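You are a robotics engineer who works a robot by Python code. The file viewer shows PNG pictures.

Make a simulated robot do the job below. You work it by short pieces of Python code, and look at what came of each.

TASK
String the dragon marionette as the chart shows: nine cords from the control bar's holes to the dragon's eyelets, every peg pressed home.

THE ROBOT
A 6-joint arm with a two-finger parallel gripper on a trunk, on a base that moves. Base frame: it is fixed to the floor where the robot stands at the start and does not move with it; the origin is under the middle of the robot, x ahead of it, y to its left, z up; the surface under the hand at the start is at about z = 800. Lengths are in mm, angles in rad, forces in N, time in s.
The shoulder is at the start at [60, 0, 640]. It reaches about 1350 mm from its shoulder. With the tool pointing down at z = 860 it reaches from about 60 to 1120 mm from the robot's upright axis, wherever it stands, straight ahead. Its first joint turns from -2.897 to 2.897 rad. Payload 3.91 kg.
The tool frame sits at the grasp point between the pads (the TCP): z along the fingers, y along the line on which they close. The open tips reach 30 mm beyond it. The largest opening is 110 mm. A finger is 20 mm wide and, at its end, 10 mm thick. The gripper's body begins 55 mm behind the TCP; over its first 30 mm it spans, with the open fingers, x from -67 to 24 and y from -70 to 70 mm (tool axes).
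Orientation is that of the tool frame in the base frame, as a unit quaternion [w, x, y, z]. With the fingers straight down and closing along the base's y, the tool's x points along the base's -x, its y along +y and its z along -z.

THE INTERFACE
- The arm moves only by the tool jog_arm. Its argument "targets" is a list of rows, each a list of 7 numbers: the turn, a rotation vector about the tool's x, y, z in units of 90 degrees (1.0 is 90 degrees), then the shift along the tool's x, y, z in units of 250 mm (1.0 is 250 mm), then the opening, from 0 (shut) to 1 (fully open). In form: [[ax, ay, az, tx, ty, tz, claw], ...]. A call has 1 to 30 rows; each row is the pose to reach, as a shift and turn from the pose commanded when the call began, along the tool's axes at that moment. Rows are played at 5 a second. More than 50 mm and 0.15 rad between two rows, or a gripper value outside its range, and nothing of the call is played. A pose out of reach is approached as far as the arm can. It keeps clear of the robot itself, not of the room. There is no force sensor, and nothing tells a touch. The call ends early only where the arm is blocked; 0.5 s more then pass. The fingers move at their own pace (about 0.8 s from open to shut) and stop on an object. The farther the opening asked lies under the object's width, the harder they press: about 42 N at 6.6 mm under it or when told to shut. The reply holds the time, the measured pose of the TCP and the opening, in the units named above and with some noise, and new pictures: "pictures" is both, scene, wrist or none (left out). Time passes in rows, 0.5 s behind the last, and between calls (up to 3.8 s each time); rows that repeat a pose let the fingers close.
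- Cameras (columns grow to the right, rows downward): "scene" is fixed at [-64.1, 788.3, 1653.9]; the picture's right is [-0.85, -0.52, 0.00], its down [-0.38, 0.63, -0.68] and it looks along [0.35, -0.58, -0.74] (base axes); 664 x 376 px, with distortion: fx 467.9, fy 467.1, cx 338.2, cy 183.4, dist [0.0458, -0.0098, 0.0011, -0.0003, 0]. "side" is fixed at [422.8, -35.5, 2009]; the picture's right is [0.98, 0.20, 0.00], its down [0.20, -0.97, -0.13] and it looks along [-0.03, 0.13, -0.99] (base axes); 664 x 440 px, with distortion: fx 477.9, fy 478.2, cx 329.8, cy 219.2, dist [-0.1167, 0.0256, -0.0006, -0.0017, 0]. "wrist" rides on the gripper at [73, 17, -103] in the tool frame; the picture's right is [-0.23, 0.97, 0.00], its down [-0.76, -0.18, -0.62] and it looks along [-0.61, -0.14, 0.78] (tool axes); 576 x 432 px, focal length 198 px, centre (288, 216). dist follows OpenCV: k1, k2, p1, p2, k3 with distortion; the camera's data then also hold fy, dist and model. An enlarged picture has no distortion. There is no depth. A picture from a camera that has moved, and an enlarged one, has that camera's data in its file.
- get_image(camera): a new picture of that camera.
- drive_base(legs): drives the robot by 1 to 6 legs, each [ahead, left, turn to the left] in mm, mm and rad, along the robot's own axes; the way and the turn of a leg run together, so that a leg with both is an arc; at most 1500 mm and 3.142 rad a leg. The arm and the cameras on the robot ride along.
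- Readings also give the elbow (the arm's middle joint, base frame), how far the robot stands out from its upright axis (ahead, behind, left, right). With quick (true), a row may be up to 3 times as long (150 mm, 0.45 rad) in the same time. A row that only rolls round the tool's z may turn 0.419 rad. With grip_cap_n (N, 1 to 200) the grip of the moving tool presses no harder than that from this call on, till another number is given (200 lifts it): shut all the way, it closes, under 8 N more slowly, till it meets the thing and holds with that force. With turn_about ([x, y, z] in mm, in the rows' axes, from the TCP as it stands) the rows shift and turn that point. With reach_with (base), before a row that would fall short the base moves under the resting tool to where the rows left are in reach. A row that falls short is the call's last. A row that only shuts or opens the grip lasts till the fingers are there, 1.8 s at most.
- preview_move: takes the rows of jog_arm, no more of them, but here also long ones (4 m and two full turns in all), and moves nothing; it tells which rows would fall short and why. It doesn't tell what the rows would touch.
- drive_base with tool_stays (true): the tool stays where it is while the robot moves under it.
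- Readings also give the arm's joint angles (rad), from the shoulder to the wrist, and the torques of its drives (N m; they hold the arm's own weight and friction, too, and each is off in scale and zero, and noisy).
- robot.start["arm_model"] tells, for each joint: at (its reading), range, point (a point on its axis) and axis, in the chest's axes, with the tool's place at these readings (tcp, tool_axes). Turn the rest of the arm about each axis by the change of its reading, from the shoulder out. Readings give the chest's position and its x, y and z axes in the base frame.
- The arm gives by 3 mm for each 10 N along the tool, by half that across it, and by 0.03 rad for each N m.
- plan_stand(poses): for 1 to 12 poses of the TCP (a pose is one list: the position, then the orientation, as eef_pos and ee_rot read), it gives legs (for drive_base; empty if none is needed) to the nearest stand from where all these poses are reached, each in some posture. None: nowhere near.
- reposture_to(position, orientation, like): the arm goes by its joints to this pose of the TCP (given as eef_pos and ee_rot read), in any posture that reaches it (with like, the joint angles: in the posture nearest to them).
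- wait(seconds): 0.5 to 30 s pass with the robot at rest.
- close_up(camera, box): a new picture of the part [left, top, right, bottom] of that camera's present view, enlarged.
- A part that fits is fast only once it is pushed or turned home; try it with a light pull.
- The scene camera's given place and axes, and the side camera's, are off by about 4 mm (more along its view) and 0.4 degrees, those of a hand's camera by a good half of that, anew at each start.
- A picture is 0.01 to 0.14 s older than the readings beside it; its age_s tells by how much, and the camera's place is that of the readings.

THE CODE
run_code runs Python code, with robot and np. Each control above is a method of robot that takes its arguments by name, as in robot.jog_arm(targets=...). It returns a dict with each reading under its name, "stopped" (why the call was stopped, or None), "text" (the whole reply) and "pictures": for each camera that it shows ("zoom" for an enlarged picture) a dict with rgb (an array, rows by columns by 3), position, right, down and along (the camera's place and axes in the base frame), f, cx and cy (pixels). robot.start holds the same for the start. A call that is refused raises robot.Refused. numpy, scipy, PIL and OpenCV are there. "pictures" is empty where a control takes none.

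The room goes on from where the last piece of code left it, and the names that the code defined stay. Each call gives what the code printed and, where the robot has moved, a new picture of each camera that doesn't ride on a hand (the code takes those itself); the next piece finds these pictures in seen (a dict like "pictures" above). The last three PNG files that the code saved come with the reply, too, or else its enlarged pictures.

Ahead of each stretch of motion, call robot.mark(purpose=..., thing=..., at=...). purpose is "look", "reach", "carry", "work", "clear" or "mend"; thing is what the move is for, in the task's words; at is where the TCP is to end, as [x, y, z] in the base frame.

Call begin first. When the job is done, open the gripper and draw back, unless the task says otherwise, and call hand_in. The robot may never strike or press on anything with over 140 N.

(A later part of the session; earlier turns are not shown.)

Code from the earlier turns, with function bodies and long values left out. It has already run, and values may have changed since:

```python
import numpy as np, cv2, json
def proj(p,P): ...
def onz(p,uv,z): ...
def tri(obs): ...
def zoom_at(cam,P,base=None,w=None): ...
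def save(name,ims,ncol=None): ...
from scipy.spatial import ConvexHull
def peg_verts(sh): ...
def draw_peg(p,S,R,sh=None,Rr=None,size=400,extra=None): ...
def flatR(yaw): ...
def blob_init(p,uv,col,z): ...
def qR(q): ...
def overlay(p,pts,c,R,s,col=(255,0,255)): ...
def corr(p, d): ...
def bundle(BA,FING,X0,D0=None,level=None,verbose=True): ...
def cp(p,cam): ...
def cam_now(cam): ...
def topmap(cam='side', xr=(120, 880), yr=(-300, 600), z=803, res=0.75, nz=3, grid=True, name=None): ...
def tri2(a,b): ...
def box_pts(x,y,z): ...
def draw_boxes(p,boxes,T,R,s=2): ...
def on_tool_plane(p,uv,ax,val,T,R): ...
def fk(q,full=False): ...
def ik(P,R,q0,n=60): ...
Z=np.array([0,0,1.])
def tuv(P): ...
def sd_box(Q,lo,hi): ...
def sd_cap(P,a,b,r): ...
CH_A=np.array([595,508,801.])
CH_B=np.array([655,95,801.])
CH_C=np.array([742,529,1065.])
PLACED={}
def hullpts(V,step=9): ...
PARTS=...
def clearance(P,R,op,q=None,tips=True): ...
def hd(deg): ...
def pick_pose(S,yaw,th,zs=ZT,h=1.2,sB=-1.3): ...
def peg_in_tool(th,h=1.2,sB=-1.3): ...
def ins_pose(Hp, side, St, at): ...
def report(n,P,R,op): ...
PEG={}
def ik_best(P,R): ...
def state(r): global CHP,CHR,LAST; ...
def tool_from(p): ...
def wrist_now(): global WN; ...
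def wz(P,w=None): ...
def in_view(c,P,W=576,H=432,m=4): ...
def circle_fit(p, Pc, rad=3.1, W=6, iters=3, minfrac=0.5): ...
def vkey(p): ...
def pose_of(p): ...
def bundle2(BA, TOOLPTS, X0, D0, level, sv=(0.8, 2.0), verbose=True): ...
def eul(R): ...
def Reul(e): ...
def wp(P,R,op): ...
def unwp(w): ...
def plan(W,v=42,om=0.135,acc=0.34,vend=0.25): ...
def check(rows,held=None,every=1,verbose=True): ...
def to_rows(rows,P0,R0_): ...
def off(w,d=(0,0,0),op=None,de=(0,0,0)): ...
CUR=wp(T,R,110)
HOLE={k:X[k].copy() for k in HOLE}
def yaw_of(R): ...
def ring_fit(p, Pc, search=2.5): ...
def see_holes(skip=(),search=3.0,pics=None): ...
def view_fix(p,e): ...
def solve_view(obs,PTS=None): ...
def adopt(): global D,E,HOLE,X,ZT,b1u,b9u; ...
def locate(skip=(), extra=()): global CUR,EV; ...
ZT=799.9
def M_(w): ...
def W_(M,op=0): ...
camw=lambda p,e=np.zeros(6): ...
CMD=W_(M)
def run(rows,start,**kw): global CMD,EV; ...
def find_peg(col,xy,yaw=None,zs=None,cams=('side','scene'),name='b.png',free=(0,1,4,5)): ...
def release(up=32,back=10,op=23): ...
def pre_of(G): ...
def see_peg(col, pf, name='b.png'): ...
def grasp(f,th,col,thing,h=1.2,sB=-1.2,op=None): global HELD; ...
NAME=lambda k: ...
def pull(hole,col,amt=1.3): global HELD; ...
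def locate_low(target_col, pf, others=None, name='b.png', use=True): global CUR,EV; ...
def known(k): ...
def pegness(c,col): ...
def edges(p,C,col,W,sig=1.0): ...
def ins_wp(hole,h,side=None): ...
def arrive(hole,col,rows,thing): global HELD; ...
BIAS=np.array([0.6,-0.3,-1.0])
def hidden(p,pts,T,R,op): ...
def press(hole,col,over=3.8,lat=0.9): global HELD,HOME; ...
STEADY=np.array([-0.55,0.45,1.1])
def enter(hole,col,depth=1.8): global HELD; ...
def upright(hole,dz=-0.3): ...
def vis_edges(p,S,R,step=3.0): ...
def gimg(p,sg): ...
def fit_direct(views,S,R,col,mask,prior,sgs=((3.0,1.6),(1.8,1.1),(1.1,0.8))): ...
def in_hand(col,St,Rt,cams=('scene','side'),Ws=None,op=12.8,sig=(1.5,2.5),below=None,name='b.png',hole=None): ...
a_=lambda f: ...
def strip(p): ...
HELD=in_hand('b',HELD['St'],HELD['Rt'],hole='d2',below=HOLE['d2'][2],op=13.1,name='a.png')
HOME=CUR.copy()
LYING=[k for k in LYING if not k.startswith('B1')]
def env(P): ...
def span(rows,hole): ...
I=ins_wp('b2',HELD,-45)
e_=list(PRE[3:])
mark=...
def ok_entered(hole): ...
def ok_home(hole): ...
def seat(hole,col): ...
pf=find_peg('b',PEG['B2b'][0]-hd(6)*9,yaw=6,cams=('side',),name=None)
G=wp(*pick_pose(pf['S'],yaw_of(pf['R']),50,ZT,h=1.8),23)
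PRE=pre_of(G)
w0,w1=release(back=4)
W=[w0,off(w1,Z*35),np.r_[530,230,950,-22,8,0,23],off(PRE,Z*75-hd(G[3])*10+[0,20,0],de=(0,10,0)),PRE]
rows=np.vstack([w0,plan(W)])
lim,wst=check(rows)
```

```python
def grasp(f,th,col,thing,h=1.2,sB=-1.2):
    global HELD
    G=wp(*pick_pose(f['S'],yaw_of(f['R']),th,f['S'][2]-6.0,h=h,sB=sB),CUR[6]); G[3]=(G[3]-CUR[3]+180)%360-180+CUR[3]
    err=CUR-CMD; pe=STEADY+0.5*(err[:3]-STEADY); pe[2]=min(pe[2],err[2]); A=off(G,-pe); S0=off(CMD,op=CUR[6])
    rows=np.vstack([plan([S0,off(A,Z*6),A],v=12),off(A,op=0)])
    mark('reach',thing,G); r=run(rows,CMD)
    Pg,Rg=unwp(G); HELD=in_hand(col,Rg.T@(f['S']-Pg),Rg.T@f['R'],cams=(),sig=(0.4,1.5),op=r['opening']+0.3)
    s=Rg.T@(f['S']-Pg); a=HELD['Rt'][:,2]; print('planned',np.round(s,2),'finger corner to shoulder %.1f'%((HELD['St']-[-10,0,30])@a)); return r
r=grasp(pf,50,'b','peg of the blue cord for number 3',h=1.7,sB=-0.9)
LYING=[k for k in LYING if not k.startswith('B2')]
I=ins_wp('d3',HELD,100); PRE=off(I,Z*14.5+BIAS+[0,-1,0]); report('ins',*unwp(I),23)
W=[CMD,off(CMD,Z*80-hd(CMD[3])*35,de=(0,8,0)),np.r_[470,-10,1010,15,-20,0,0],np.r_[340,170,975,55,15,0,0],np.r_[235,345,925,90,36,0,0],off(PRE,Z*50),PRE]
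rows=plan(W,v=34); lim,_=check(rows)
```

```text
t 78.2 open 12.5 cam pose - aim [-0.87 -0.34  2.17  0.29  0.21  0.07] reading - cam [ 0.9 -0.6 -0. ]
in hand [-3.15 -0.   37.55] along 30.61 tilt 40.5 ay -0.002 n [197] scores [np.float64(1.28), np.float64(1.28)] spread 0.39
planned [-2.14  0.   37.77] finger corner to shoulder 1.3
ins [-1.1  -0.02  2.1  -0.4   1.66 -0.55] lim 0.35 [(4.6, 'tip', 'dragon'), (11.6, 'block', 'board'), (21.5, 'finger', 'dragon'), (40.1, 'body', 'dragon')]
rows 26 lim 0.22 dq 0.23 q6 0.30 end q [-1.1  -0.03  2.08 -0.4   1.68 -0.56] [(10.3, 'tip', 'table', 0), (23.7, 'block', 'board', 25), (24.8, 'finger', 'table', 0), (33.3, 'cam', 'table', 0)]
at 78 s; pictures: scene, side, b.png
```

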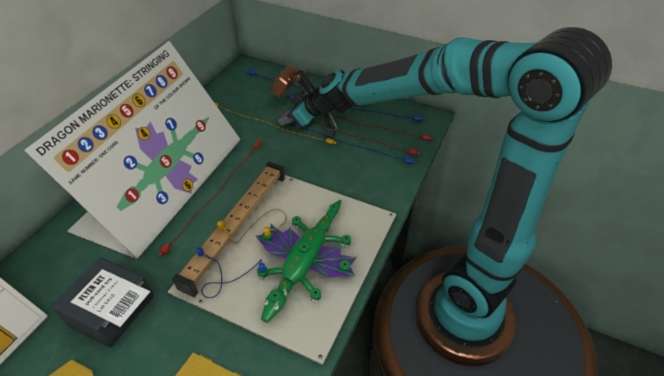

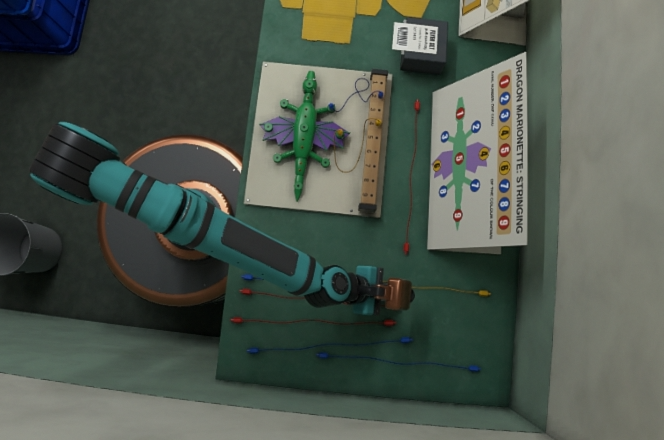

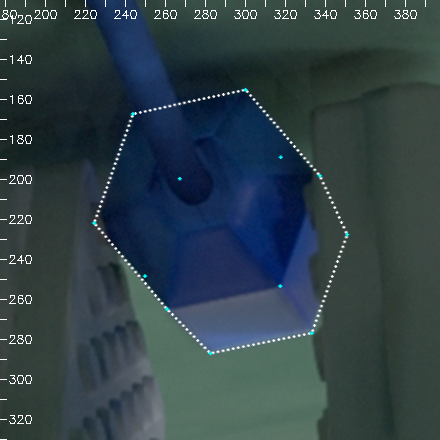

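```python
arrive('d3','b',rows,'blue cord to eyelet 3')
```

```text
t 84.4 open 12.5 cam pose - aim [-1.03  0.47  0.58 -0.08 -0.04  0.19] reading - cam [ 0.2 -1.4 -0.1]
holes ['b1', 'b3', 'b5', 'b6', 'b7', 'b8', 'd5', 'd6', 'd7', 'd8'] e [ 0.2 -1.3 -0.5 -0.4 -0.7  0.1] sd [0.07 0.13 0.13] res 0.38
pose - cmd [-0.81 -0.81  0.11 -0.1  -0.02  0.15  0.  ]
in hand [-3.87 -0.09 38.59] along 31.65 tilt 41.0 ay 0.000 n [193, 103] scores [np.float64(1.51), np.float64(1.51)] spread 0.01
shoulder-hole [-0.1  -2.23 12.35] tip-hole [-0.14 -2.14  3.5 ] lean deg [-0.2  0.6]
[0.45, -20.69, -0.3, -18.07, -0.61, 0.96, -0.06]
at 84 s; pictures: scene, side, b.png, a.png
```

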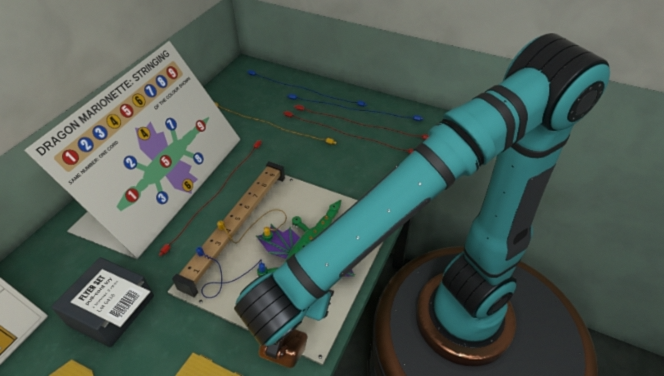

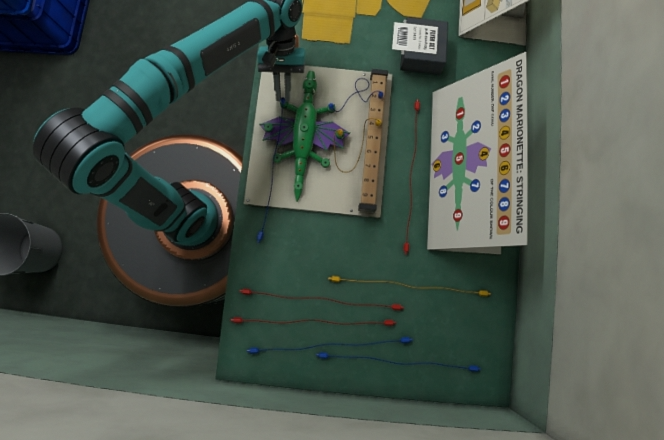

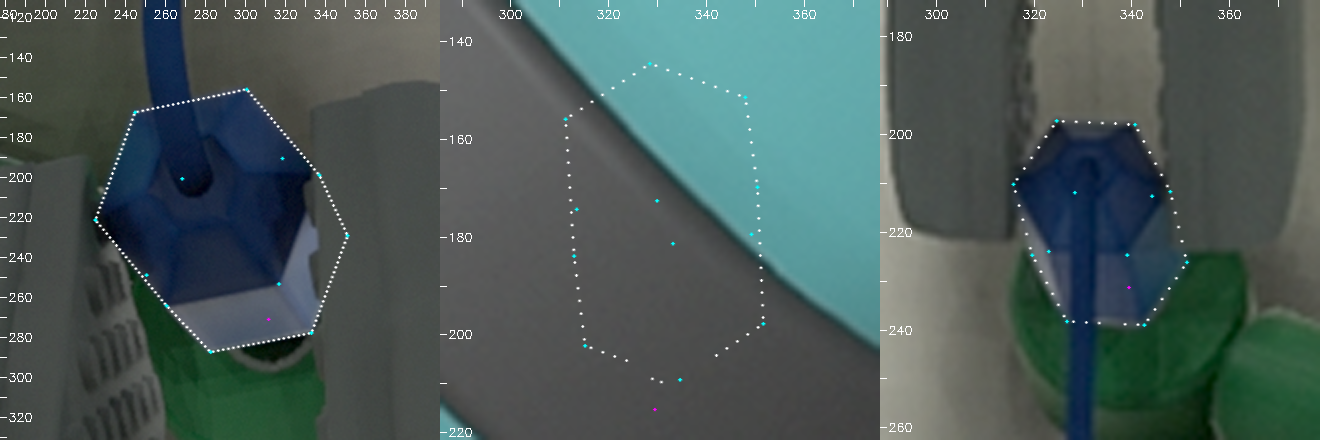

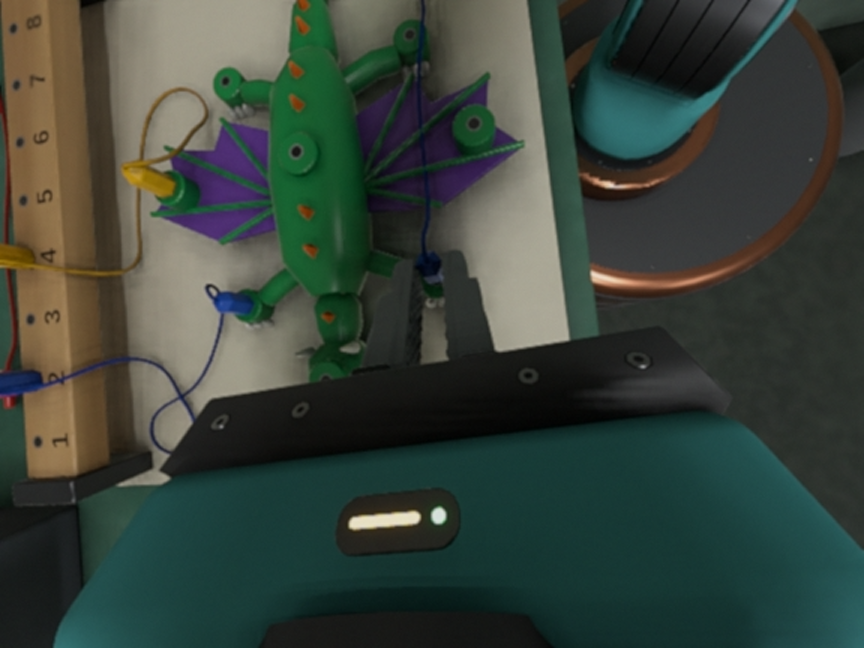

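```python
ok=seat('d3','b'); print(ok)
P=onz(cam_now('side'),(260,237),806); print(P)
pf=find_peg('b',P,cams=('side',),name='a.png')
if ok:
  for th in (44,47,50):
    report('pick %d'%th,*pick_pose(pf['S'],yaw_of(pf['R']),th,ZT),28)
    St,at=peg_in_tool(th)
    for sd_ in (-5,-15,-25): report('   b3 %d'%sd_,*ins_pose(HOLE['b3'],sd_,St,at),20)
```

```text
--enter
t 85.2 open 12.5 cam pose - aim [-1.01 -0.61  0.65 -0.04 -0.03 -0.05] reading - cam [ 0.2 -0.1  0.3]
holes ['b1', 'b3', 'b5', 'b6', 'd5', 'd6', 'd7', 'd8'] e [ 0.2  0.4  0.1  0.6 -1.  -1.6] sd [0.07 0.13 0.13] res 0.40
pose - cmd [-0.85 -0.17  0.69 -0.19 -0.05 -0.13  0.  ] expected [-0.61  0.13  0.85]
in hand [-3.87 -0.18 38.3 ] along 31.21 tilt 41.6 ay -0.005 n [196, 102] scores [np.float64(1.49), np.float64(1.49), np.float64(1.49)] spread 0.05
shoulder-hole [-0.17 -0.1   7.1 ] tip-hole [-0.12  0.01 -1.75] lean deg [0.3 0.7]
[-0.81, -19.96, 0.07, -16.68, -0.07, 0.82, -0.05]
entered True
--press
shift [0.21 0.21 0.  ]
t 86.5 open 12.5 cam pose - aim [-0.79  0.91  3.96  0.01  0.28  0.09] reading - cam [-1.3 -0.6  0.7]
holes ['d5', 'd6', 'd7'] e [-0.2 -1.1  0.5  0.2 -1.4 -1.5] sd [0.12 0.16 0.23] res 0.22
pose - cmd [-0.98 -0.19  4.43 -0.15  0.28 -0.02  0.  ]
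in hand [-3.7  -0.16 38.06] along 30.89 tilt 41.7 ay -0.005 n [198, 102] scores [np.float64(1.48), np.float64(1.48), np.float64(1.49)] spread 0.02
shoulder-hole [-0.11  0.1  -0.22] tip-hole [-0.07  0.16 -9.07] lean deg [0.3 0.4]
[-1.36, -16.38, -0.9, -15.97, 0.6, -0.46, -0.06]
home True
--pull
t 87.2 open 12.5 cam pose - aim [ 0.1   0.3  -2.31 -0.03 -0.17 -0.13] reading - cam [-2.2 -0.   1.2]
holes ['d5', 'd6', 'd7'] e [-1.1 -0.6  1.   0.6 -0.1 -1.4] sd [0.12 0.16 0.23] res 0.17
pose - cmd [-1.   -0.31 -1.33 -0.12 -0.2  -0.15  0.  ] rise [-0.01 -0.12 -0.03]
in hand [-3.81 -0.18 38.28] along 31.17 tilt 41.5 ay -0.005 n [197, 101] scores [np.float64(1.47), np.float64(1.47), np.float64(1.47)] spread 0.04
shoulder-hole [-0.09 -0.04 -0.47] tip-hole [-0.04  0.08 -9.32] lean deg [0.3 0.8]
[-1.03, -23.69, -0.09, -18.63, -0.4, 1.98, -0.09]
home True
True
[234.737  40.187 806.   ]
peg [233.8  34.  805.9] yaw -96.1 pitch 0.0 n [59] rms 0.24
pick 44 [-0.42 -0.36  2.46 -0.64  1.51  2.29] lim 0.11 [(1.2, 'tip', 'table'), (13.9, 'cam', 'dragon'), (17.0, 'finger', 'table'), (44.5, 'body', 'board')]
   b3 -5 [-0.45  0.33  1.64  0.4   1.88  0.52] lim 0.13 [(0.7, 'tip', 'bar'), (2.9, 'block', 'chart'), (6.8, 'hinge', 'chart'), (10.2, 'finger', 'pegs')]
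   b3 -15 [-0.42  0.3   1.67  0.49  1.81  0.64] lim 0.19 [(0.7, 'tip', 'bar'), (5.8, 'finger', 'pegs'), (6.1, 'block', 'chart'), (14.2, 'hinge', 'chart')]
   b3 -25 [-0.39  0.27  1.72  0.57  1.74  0.75] lim 0.27 [(0.7, 'tip', 'bar'), (1.0, 'finger', 'pegs'), (13.7, 'block', 'chart'), (26.5, 'hinge', 'chart')]
pick 47 [-0.44 -0.35  2.47 -0.67  1.54  2.32] lim 0.10 [(1.2, 'tip', 'table'), (6.0, 'cam', 'dragon'), (16.2, 'finger', 'table'), (40.8, 'body', 'board')]
   b3 -5 [-0.46  0.31  1.64  0.38  1.84  0.52] lim 0.17 [(0.7, 'tip', 'bar'), (7.0, 'block', 'chart'), (10.1, 'finger', 'pegs'), (14.1, 'hinge', 'chart')]
   b3 -15 [-0.43  0.29  1.68  0.46  1.78  0.64] lim 0.23 [(0.7, 'tip', 'bar'), (5.9, 'finger', 'pegs'), (10.2, 'block', 'chart'), (21.3, 'hinge', 'chart')]
   b3 -25 [-0.4   0.26  1.72  0.54  1.7   0.75] lim 0.30 [(0.7, 'tip', 'bar'), (1.2, 'finger', 'pegs'), (17.8, 'block', 'chart'), (33.5, 'hinge', 'chart')]
pick 50 [-0.46 -0.33  2.47 -0.7   1.57  2.35] lim 0.09 [(-0.6, 'cam', 'dragon'), (1.2, 'tip', 'table'), (15.3, 'finger', 'table'), (37.0, 'body', 'board')]
   b3 -5 [-0.46  0.3   1.65  0.35  1.8   0.52] lim 0.21 [(0.7, 'tip', 'bar'), (10.0, 'finger', 'pegs'), (11.6, 'block', 'chart'), (21.8, 'hinge', 'chart')]
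   b3 -15 [-0.43  0.27  1.69  0.43  1.74  0.64] lim 0.27 [(0.7, 'tip', 'bar'), (5.9, 'finger', 'pegs'), (14.7, 'block', 'chart'), (28.8, 'hinge', 'chart')]
   b3 -25 [-0.41  0.24  1.73  0.5   1.67  0.76] lim 0.34 [(0.7, 'tip', 'bar'), (1.3, 'finger', 'pegs'), (22.3, 'block', 'chart'), (40.8, 'hinge', 'chart')]
at 87 s; pictures: scene, side, b.png, a.png
```

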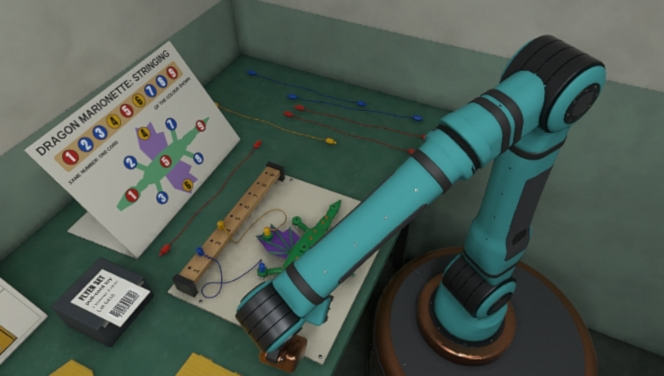

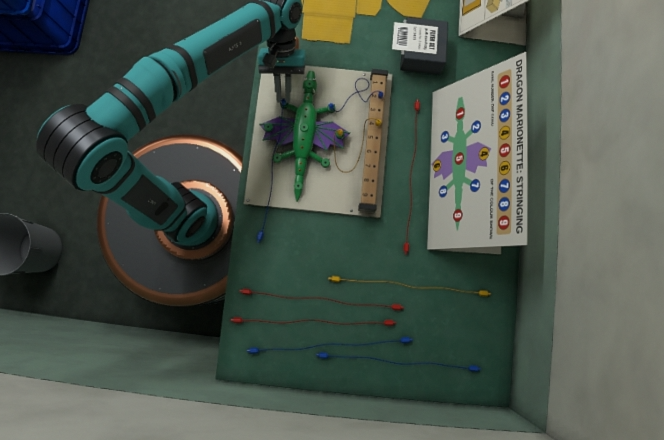

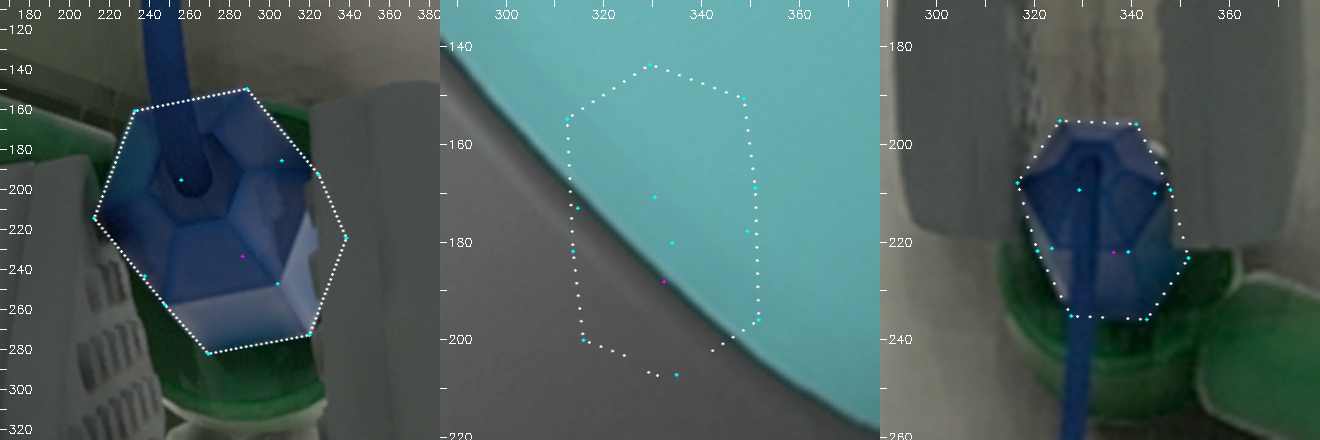

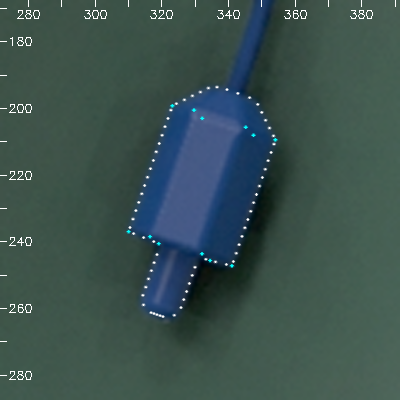

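```python
def draw_hull(p,Vs,T,R,s=2):
    im=np.clip((p['rgb']/255.)**0.6*255,0,255).astype(np.uint8); im=cv2.resize(im,None,fx=s,fy=s,interpolation=cv2.INTER_CUBIC)
    for V in Vs:
        q=(proj(p,V@R.T+T)+0.5)*s; h=ConvexHull(q).vertices; cv2.polylines(im,[q[h].astype(np.int32)],True,(255,255,0),1,cv2.LINE_AA)
    return im
T,R=unwp(CUR); c=T+R@[-60,0,-80]
ims=[draw_hull(cp(zoom_at(cam,c,cam_now(cam)),cam),[PARTS[k] for k in ('block','hinge','cam','body')],T,R,1) for cam in ('scene','side')]
save('a.png',ims)
ims=[]; CZ={}
for n,P in (('bl',CH_A),('br',CH_B),('tl',CH_C),('tr',np.array([801,118,1063.]))):
    for cam in ('scene','side'):
        z=cp(zoom_at(cam,P,cam_now(cam)),cam); CZ[n,cam]=z; ims.append(overlay(z,P,proj(z,P),40,4))
save('b.png',ims,4)
```

```text
at 87 s; pictures: a.png, b.png
```

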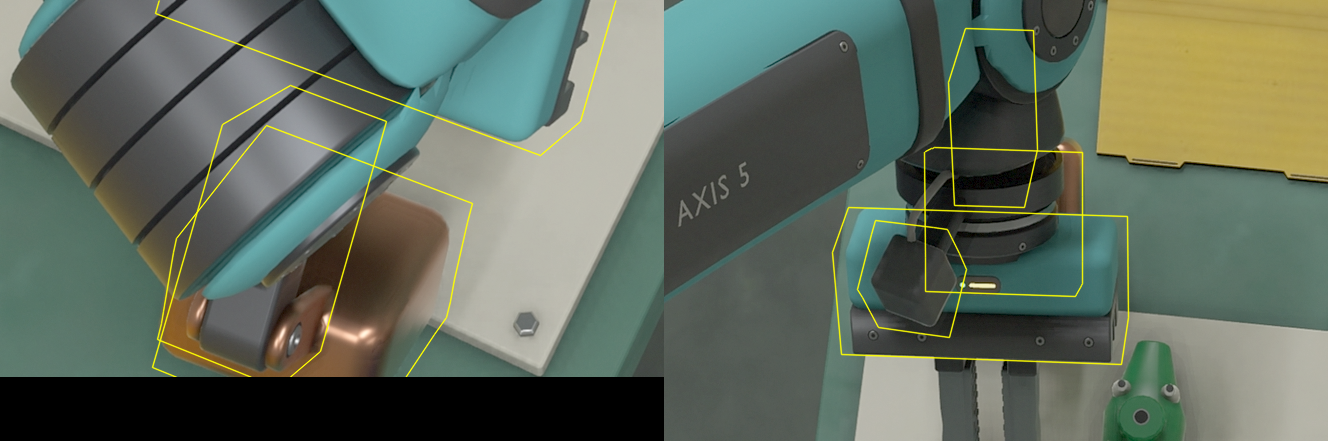

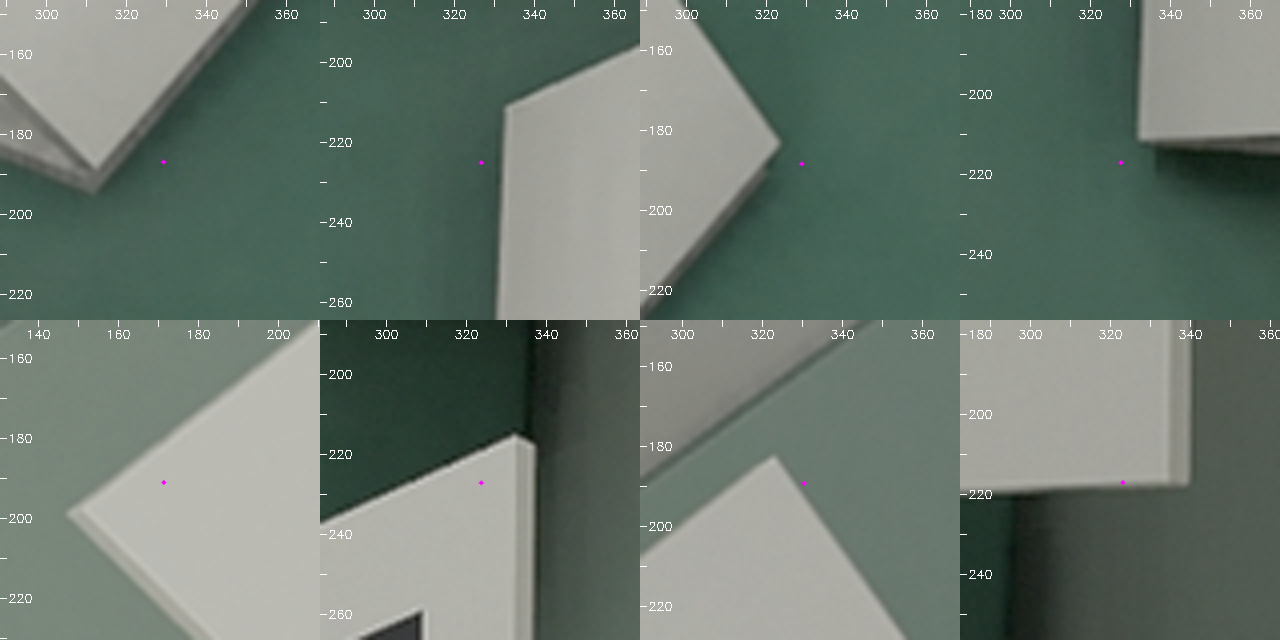

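```python
cc={n:tri([(CZ[n,'scene'],a),(CZ[n,'side'],b)]) for n,a,b in (('bl',(312.5,188.5),(332.5,211)),('br',(324,183),(332,211.5)),('tl',(150,197.5),(332.5,215)),('tr',(323,182),(334.5,218)))}
print(cc)
CH_A,CH_B,CH_C=cc['bl'][0],cc['br'][0],cc['tl'][0]
che=(CH_B-CH_A)/np.linalg.norm(CH_B-CH_A); chf=CH_C-CH_A; chf-=che*(chf@che); chL=np.linalg.norm(chf); chf/=chL; chn=np.cross(che,chf)
if chn[0]>0: chn=-chn
St,at=peg_in_tool(46); report('b3',*ins_pose(HOLE['b3'],-16,St,at),20)
G=wp(*pick_pose(pf['S'],yaw_of(pf['R']),46,ZT,h=1.2),28); PRE=pre_of(G); report('pick',*unwp(G),28)
w0,w1=release(back=8)
W=[w0,off(w1,Z*45),np.r_[265,290,960,30,10,0,28],np.r_[260,120,935,-60,-28,0,28],off(PRE,Z*55-hd(G[3])*8),PRE]
rows=np.vstack([w0,plan(W,om=0.145)]); lim,_=check(rows)
if lim>0.05:
    mark('reach','second peg of the blue cord for number 3',PRE); r=run(rows,CMD); f=locate_low('b',pf)
```

```text
{'bl': (array([595.72 , 513.123, 805.912]), [np.float64(0.10409858715742192), np.float64(0.10409858715771138)]), 'br': (array([655.334,  97.188, 805.803]), [np.float64(0.12273453262301219), np.float64(0.12273453262306606)]), 'tl': (array([ 744.368,  534.404, 1065.468]), [np.float64(0.012970088983820585), np.float64(0.012970088983629342)]), 'tr': (array([ 804.042,  118.173, 1065.43 ]), [np.float64(0.055281300261997755), np.float64(0.05528130026209175)])}
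b3 [-0.42  0.29  1.68  0.48  1.78  0.65] lim 0.22 [(0.7, 'tip', 'bar'), (5.4, 'finger', 'pegs'), (8.8, 'block', 'chart'), (20.0, 'hinge', 'chart')]
pick [-0.43 -0.35  2.46 -0.66  1.53  2.31] lim 0.10 [(1.2, 'tip', 'table'), (8.6, 'cam', 'dragon'), (16.5, 'finger', 'table'), (42.1, 'body', 'board')]
rows 31 lim 0.13 dq 0.15 q6 1.35 end q [-0.45 -0.36  2.44 -0.66  1.57  2.3 ] [(3.8, 'tip', 'pegs', 0), (12.2, 'block', 'board', 0), (14.8, 'finger', 'pegs', 0), (20.4, 'cam', 'spikes', 30)]
t 95.1 open 27.5 cam pose - aim [-0.57 -0.72  2.74  0.47  0.02 -0.27] reading - cam [-0.2  1.1  0. ]
used ['t', 'Y2a'] e0 [-0.   0.7 -0.6] e [ 0.8  0.3 -0.  -0.6 -1.5 -1.5] res [ 0.3  0.1 -0.   0.1]
seen - map [0.41 2.1  0.84] yaw -95.9 n 125 rms 0.16 pose - cmd [ 0.2 -0.4  2.7  0.3 -0.  -0.1  0. ]
at 95 s; pictures: scene, side, b.png
```

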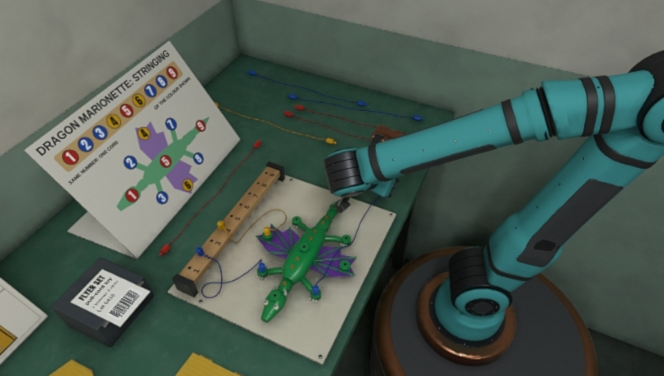

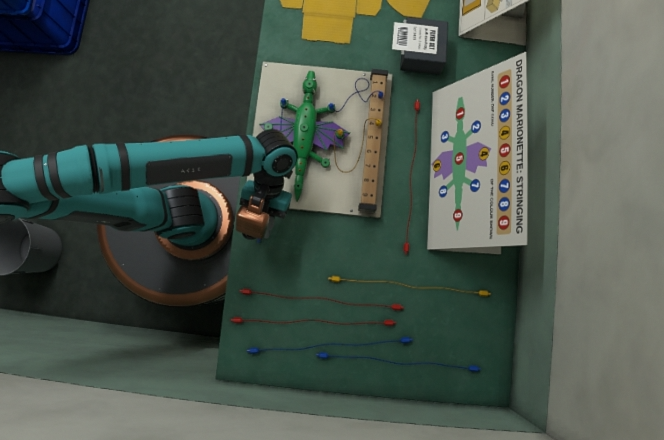

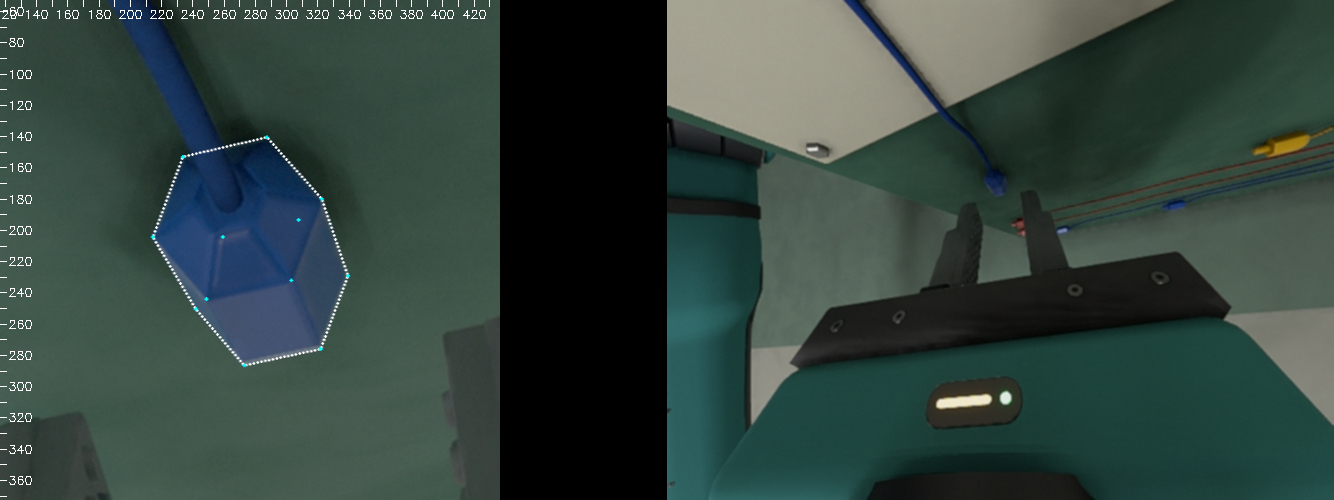

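```python
r=grasp(pf,46,'b','second peg of the blue cord for number 3',h=1.0,sB=-1.0)
I=ins_wp('b3',HELD,-16); PRE=off(I,Z*14+BIAS); report('ins',*unwp(I),20)
W=[CMD,off(CMD,Z*90+[3,22,0],de=(3,5,0)),np.r_[290,205,1070,-70,-12,0,0],np.r_[425,375,1105,-35,25,0,0],np.r_[470,405,975,-18,I[4]-3,0,0],off(PRE,Z*45),PRE]
rows=plan(W,v=38); lim,_=check(rows); sp_=span(rows,'d3'); print(sp_)
```

```text
t 96.9 open 12.4 cam pose - aim [ 0.12  0.31  1.72  0.2   0.08 -0.39] reading - cam [-1.9 -0.2 -0.6]
in hand [-4.53  0.01 36.72] along 29.56 tilt 44.0 ay 0.001 n [197] scores [np.float64(1.27), np.float64(1.28)] spread 0.46
planned [-3.94  0.   37.24] finger corner to shoulder 1.0
ins [-0.42  0.29  1.68  0.48  1.78  0.65] lim 0.23 [(0.5, 'tip', 'bar'), (4.9, 'finger', 'pegs'), (9.2, 'block', 'chart'), (20.3, 'hinge', 'chart')]
rows 24 lim 0.10 dq 0.10 q6 1.54 end q [-0.42  0.29  1.67  0.48  1.8   0.66] [(11.2, 'tip', 'table', 0), (15.2, 'block', 'chart', 23), (18.7, 'cam', 'dragon', 0), (18.9, 'finger', 'pegs', 23)]
[337. 329. 317. 307. 298. 292. 289. 288. 290. 293. 298. 303. 309. 316. 321. 324. 321. 310. 298. 286. 270. 258. 252. 251.]
at 97 s; pictures: scene, side, b.png
```

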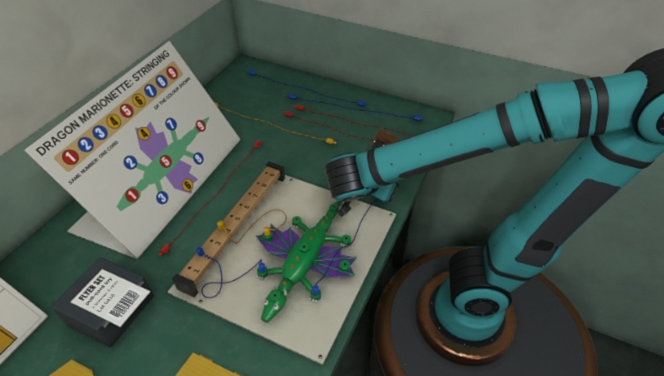

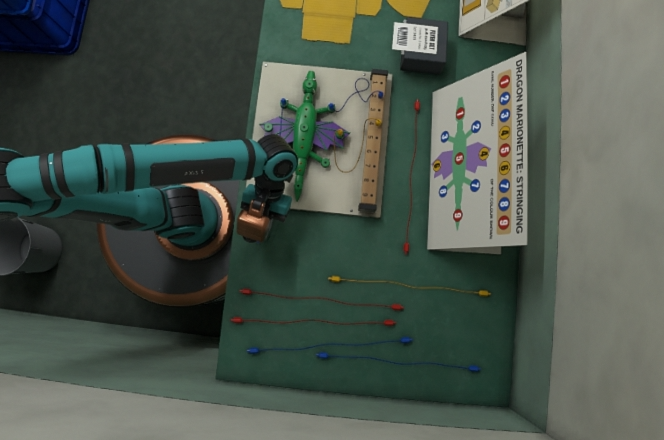

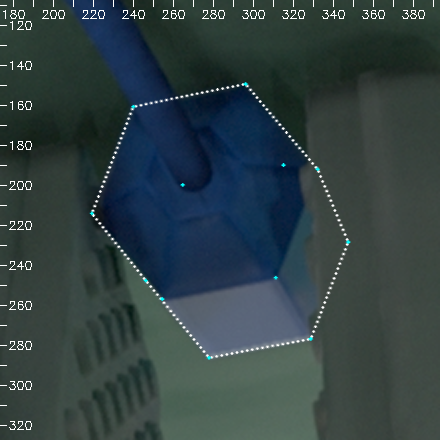

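```python
W=[CMD,off(CMD,Z*100+[3,10,0],de=(3,5,0)),np.r_[290,195,1100,-70,-12,0,0],np.r_[422,380,1103,-35,25,0,0],np.r_[470,405,975,-18,I[4]-3,0,0],off(PRE,Z*45),PRE]
rows=plan(W,v=38); lim,_=check(rows); sp_=span(rows,'d3'); print(sp_)
if lim>0.05 and sp_[4:].max()<328: arrive('b3','b',rows,'blue cord to bar hole 3')
```

```text
rows 24 lim 0.10 dq 0.10 q6 1.54 end q [-0.42  0.29  1.67  0.48  1.8   0.66] [(11.7, 'tip', 'table', 0), (15.2, 'block', 'chart', 23), (18.9, 'finger', 'pegs', 23), (19.5, 'cam', 'dragon', 0)]
[339. 334. 326. 319. 314. 310. 309. 310. 312. 315. 317. 318. 320. 322. 323. 324. 320. 310. 298. 287. 271. 258. 252. 251.]
t 102.7 open 12.4 cam pose - aim [-1.74 -0.82  0.43 -0.37 -0.05 -0.23] reading - cam [ 0.3 -1.5 -0.7]
holes ['b1', 'b5', 'd1', 'd5', 'd6', 'd7', 'd8', 'd9'] e [ 0.8 -0.5  0.3  0.2 -0.7  0.9] sd [0.08 0.09 0.14] res 0.43
pose - cmd [-0.98 -1.38  0.76 -0.3  -0.09 -0.2   0.  ]
in hand [-4.67 -0.12 37.47] along 30.48 tilt 43.3 ay -0.006 n [194, 177] scores [np.float64(1.36), np.float64(1.35)] spread 0.01
shoulder-hole [-0.81 -1.7  13.13] tip-hole [-0.93 -1.74  4.28] lean deg [-0.8 -0.3]
[0.92, -39.56, -0.66, -19.26, 0.45, 0.98, -0.15]
at 103 s; pictures: scene, side, b.png, a.png
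```

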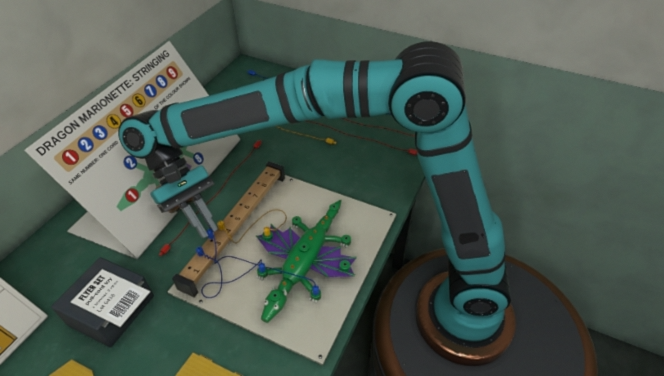

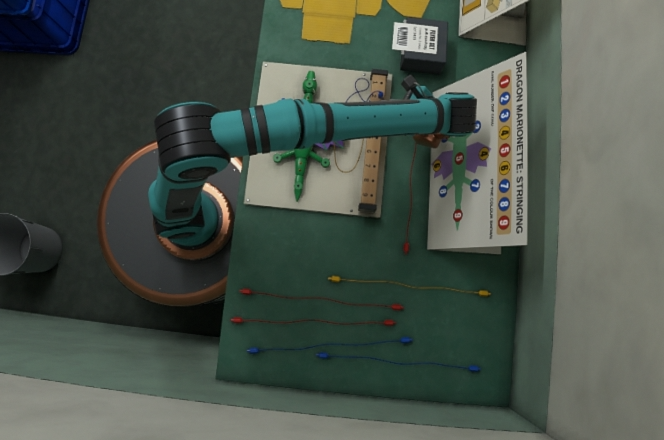

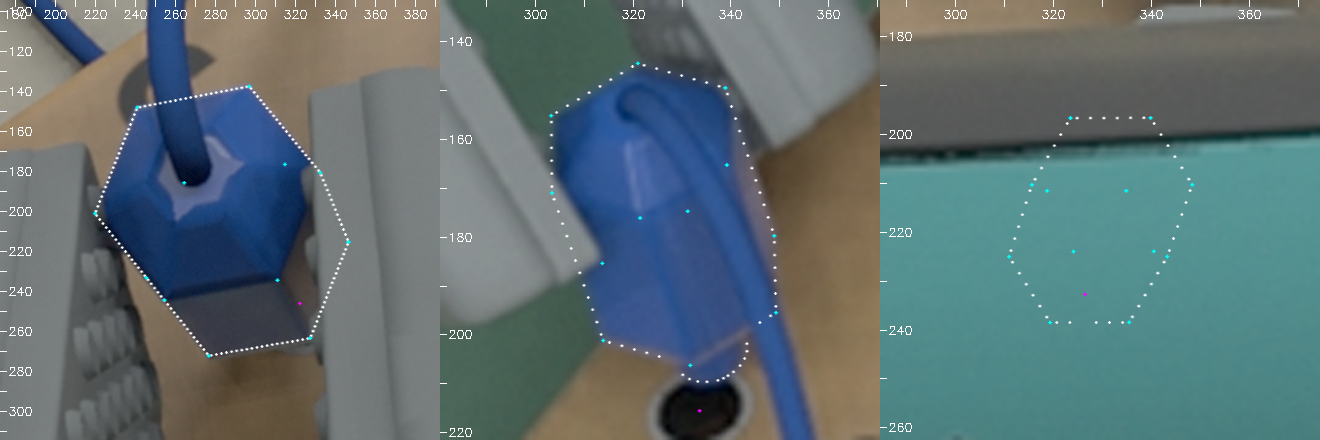

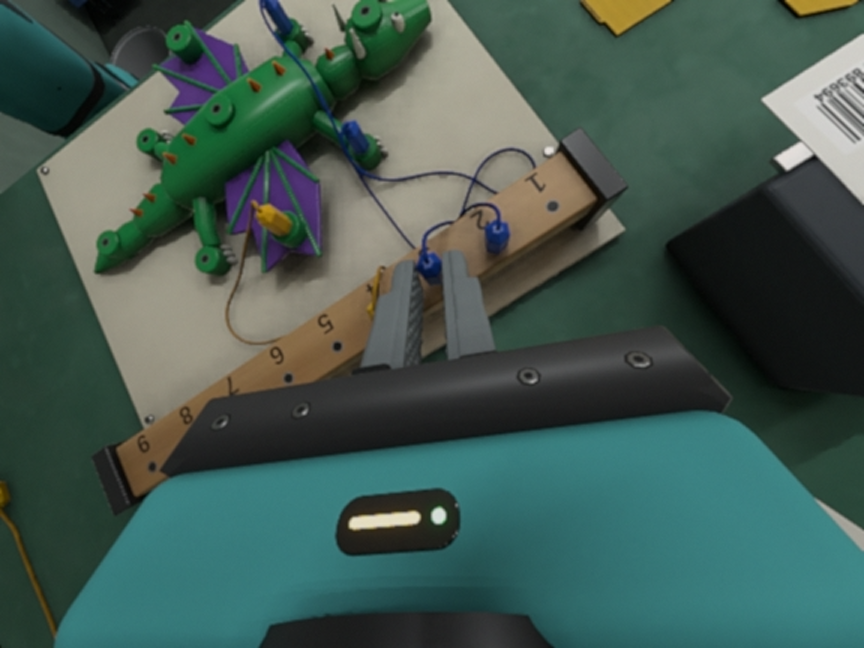

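```python
ok=seat('b3','b'); print(ok)
```

```text
--enter
t 103.5 open 12.4 cam pose - aim [-1.4   0.19  1.29 -0.14 -0.   -0.28] reading - cam [ 1.6 -0.2 -0.1]
holes ['b1', 'b5', 'd5', 'd6', 'd7', 'd8', 'd9'] e [ 0.8 -0.4 -0.   1.3  0.2 -0.8] sd [0.08 0.1  0.14] res 0.39
pose - cmd [-0.62 -0.11  1.27 -0.12  0.03 -0.18  0.  ] expected [-0.66 -0.01  1.02]
in hand [-4.67 -0.17 37.37] along 30.38 tilt 43.4 ay -0.009 n [195, 163] scores [np.float64(1.29), np.float64(1.29), np.float64(1.29)] spread 0.04
shoulder-hole [ 0.09 -0.16  7.37] tip-hole [ 0.07 -0.25 -1.48] lean deg [-0.2 -0.6]
[1.69, -38.52, -0.21, -17.51, 0.0, 0.57, -0.04]
entered True
--press
shift [-0.11  0.04  0.  ]
t 104.4 open 12.4 cam pose - aim [-1.83 -0.43  4.59 -0.1   0.43 -0.39] reading - cam [0.6 0.4 2.2]
holes ['b1', 'b5', 'd5', 'd6', 'd7', 'd8', 'd9'] e [ 1.4  0.3  0.7  0.5 -0.1 -0.9] sd [0.07 0.09 0.13] res 0.42
pose - cmd [-0.46 -0.1   5.27 -0.13  0.43 -0.35  0.  ]
in hand [-4.7  -0.1  37.48] along 30.54 tilt 43.2 ay -0.003 n [195, 162] scores [np.float64(1.33), np.float64(1.33), np.float64(1.33)] spread 0.05
shoulder-hole [ 0.06 -0.02 -0.19] tip-hole [-0.03 -0.05 -9.04] lean deg [-0.6 -0.2]
[1.31, -31.64, -0.21, -14.58, -0.8, -1.09, -0.09]
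home True
--pull
t 105.0 open 12.4 cam pose - aim [-0.27 -0.13 -1.67 -0.27  0.14 -0.52] reading - cam [-1.   0.1  1.9]
holes ['b1', 'b5', 'd5', 'd6', 'd7', 'd8', 'd9'] e [-0.1  0.   0.3  1.1  2.3  0.4] sd [0.07 0.09 0.13] res 0.39
pose - cmd [-0.47 -0.07 -1.28 -0.22  0.28 -0.49  0.  ] rise [-0.01  0.03  0.02]
in hand [-4.77 -0.12 37.51] along 30.54 tilt 43.4 ay -0.005 n [193, 162] scores [np.float64(1.34), np.float64(1.34), np.float64(1.34)] spread 0.01
shoulder-hole [ 0.09 -0.03 -0.24] tip-hole [ 0.03 -0.1  -9.09] lean deg [-0.4 -0.5]
[-1.02, -39.15, -0.56, -19.04, 0.92, 0.45, -0.11]
home True
True
at 105 s; pictures: scene, side, b.png
```

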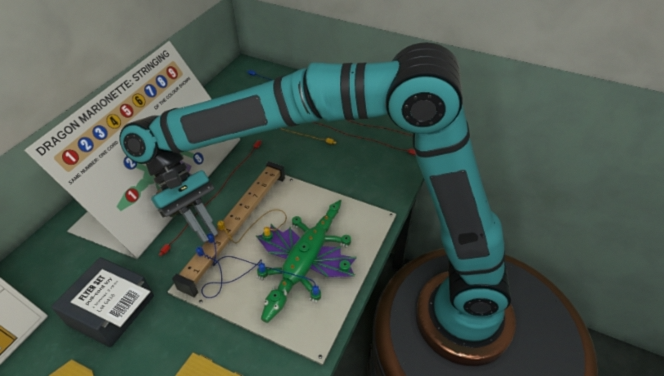

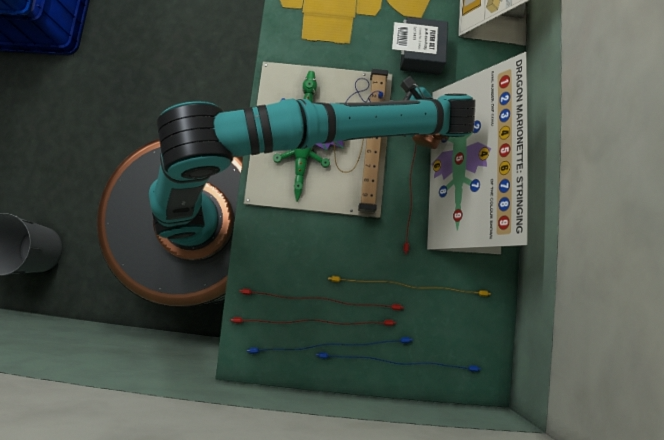

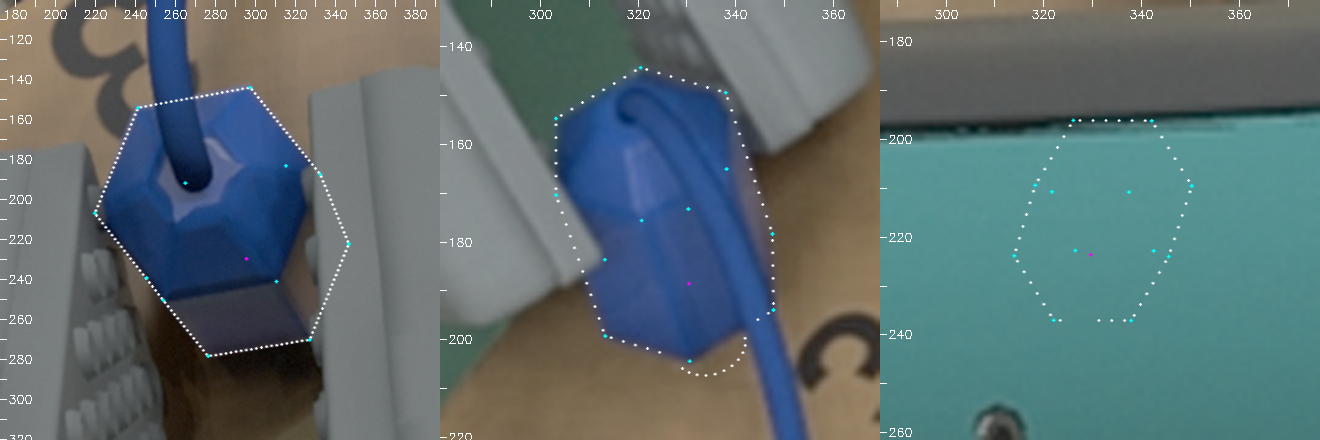

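```python
pf=find_peg('r',PEG['R3b'][0]-hd(-84)*9,yaw=-84,cams=('side',),name=None); print(PEG['R3b'])
for th in (49,52):
    report('pick %d'%th,*pick_pose(pf['S'],yaw_of(pf['R']),th,ZT),26)
    St,at=peg_in_tool(th)
    for sd_ in (-12,-18,96): report('   b1 %d'%sd_,*ins_pose(HOLE['b1'],sd_,St,at),20)
G=wp(*pick_pose(pf['S'],yaw_of(pf['R']),51,ZT,h=1.2),26); PRE=pre_of(G)
w0,w1=release(back=2,op=20)
W=[w0,off(w1,Z*35),np.r_[530,260,950,-50,5,0,24],off(PRE,Z*85-hd(G[3])*20+[-6,0,0],de=(3,10,0)),PRE]
rows=np.vstack([w0,plan(W)]); lim,wst=check(rows); print(wst)
```

```text
peg [603.4  82.  805.9] yaw -83.7 pitch 0.0 n [56] rms 0.15
(array([603.321,  81.929, 805.917]), np.float64(-83.73943206498284))
pick 49 [-0.3   0.21  1.91 -0.86  1.35  2.11] lim 0.66 [(1.2, 'tip', 'table'), (12.2, 'body', 'chart'), (15.6, 'finger', 'table'), (20.7, 'cam', 'chart')]
   b1 -12 [-0.53  0.33  1.61  0.47  1.75  0.7 ] lim 0.25 [(0.7, 'tip', 'bar'), (7.2, 'finger', 'pegs'), (9.0, 'block', 'chart'), (21.6, 'hinge', 'chart')]
   b1 -18 [-0.52  0.31  1.64  0.51  1.71  0.77] lim 0.30 [(0.7, 'tip', 'bar'), (4.6, 'finger', 'pegs'), (12.2, 'block', 'chart'), (27.3, 'hinge', 'chart')]
   b1 96 [-0.87  0.31  1.63 -0.5   1.72 -0.75] lim 0.29 [(-0.8, 'block', 'box'), (0.7, 'tip', 'bar'), (14.9, 'finger', 'bar'), (23.8, 'hinge', 'box')]
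pick 52 [-0.31  0.22  1.92 -0.91  1.37  2.14] lim 0.63 [(1.2, 'tip', 'table'), (10.2, 'body', 'chart'), (14.7, 'finger', 'table'), (16.2, 'cam', 'chart')]
   b1 -12 [-0.54  0.31  1.62  0.44  1.72  0.7 ] lim 0.29 [(0.7, 'tip', 'bar'), (7.2, 'finger', 'pegs'), (13.9, 'block', 'chart'), (29.4, 'hinge', 'chart')]
   b1 -18 [-0.53  0.29  1.64  0.48  1.67  0.77] lim 0.33 [(0.7, 'tip', 'bar'), (4.7, 'finger', 'pegs'), (17.0, 'block', 'chart'), (35.0, 'hinge', 'chart')]
   b1 96 [-0.86  0.3   1.63 -0.47  1.68 -0.76] lim 0.32 [(-0.8, 'block', 'box'), (0.7, 'tip', 'bar'), (15.6, 'finger', 'bar'), (29.5, 'hinge', 'box')]
rows 20 lim 0.20 dq 0.11 q6 1.32 end q [-0.32  0.21  1.89 -0.88  1.39  2.11] [(2.3, 'tip', 'bar', 0), (6.4, 'finger', 'pegs', 0), (10.6, 'block', 'chart', 0), (18.8, 'body', 'chart', 19)]
{'body': (18.8, 'chart', 19), 'block': (10.6, 'chart', 0), 'hinge': (22.6, 'chart', 0), 'cam': (25.6, 'chart', 19), 'tip': (2.3, 'bar', 0), 'finger': (6.4, 'pegs', 0), 'wrist': (39.6, 'chart', 0), 'fore': (57.6, 'chart', 0), 'upper': (73.5, 'table', 0)}
at 105 s; pictures: 734_zoom.png, 735_zoom.png
```

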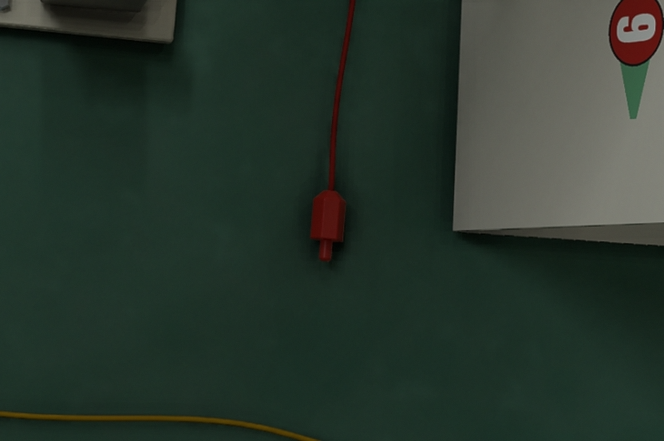

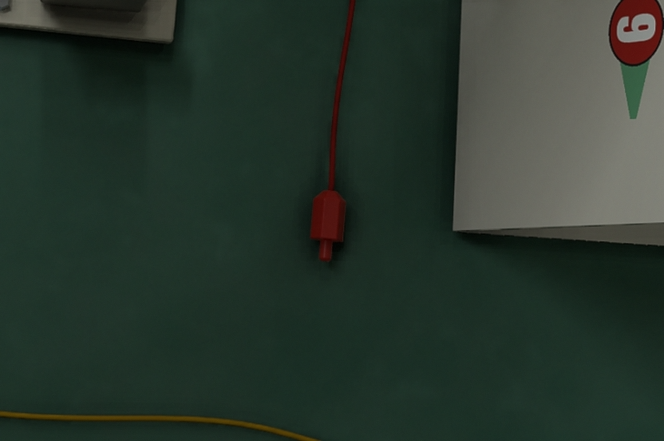

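```python
mark('reach','peg of the red cord for number 1',PRE); r=run(rows,CMD); f=locate_low('r',pf)
```

```text
t 110.0 open 25.8 cam pose - aim [-4.11 -3.46  2.47  0.13 -0.06 -0.3 ] reading - cam [ 0.6 -1.  -1. ]
used ['t'] e0 [ 1.4  0.9 -0.9] e [ 1.   0.7 -0.2  0.1 -0.8  0.4] res [-0.1  0.2]
seen - map [-0.14  2.22  0.79] yaw -84.0 n 125 rms 0.20 pose - cmd [-3.1 -2.7  2.3  0.1 -0.1 -0.2  0. ]
at 110 s; pictures: scene, side, b.png
```

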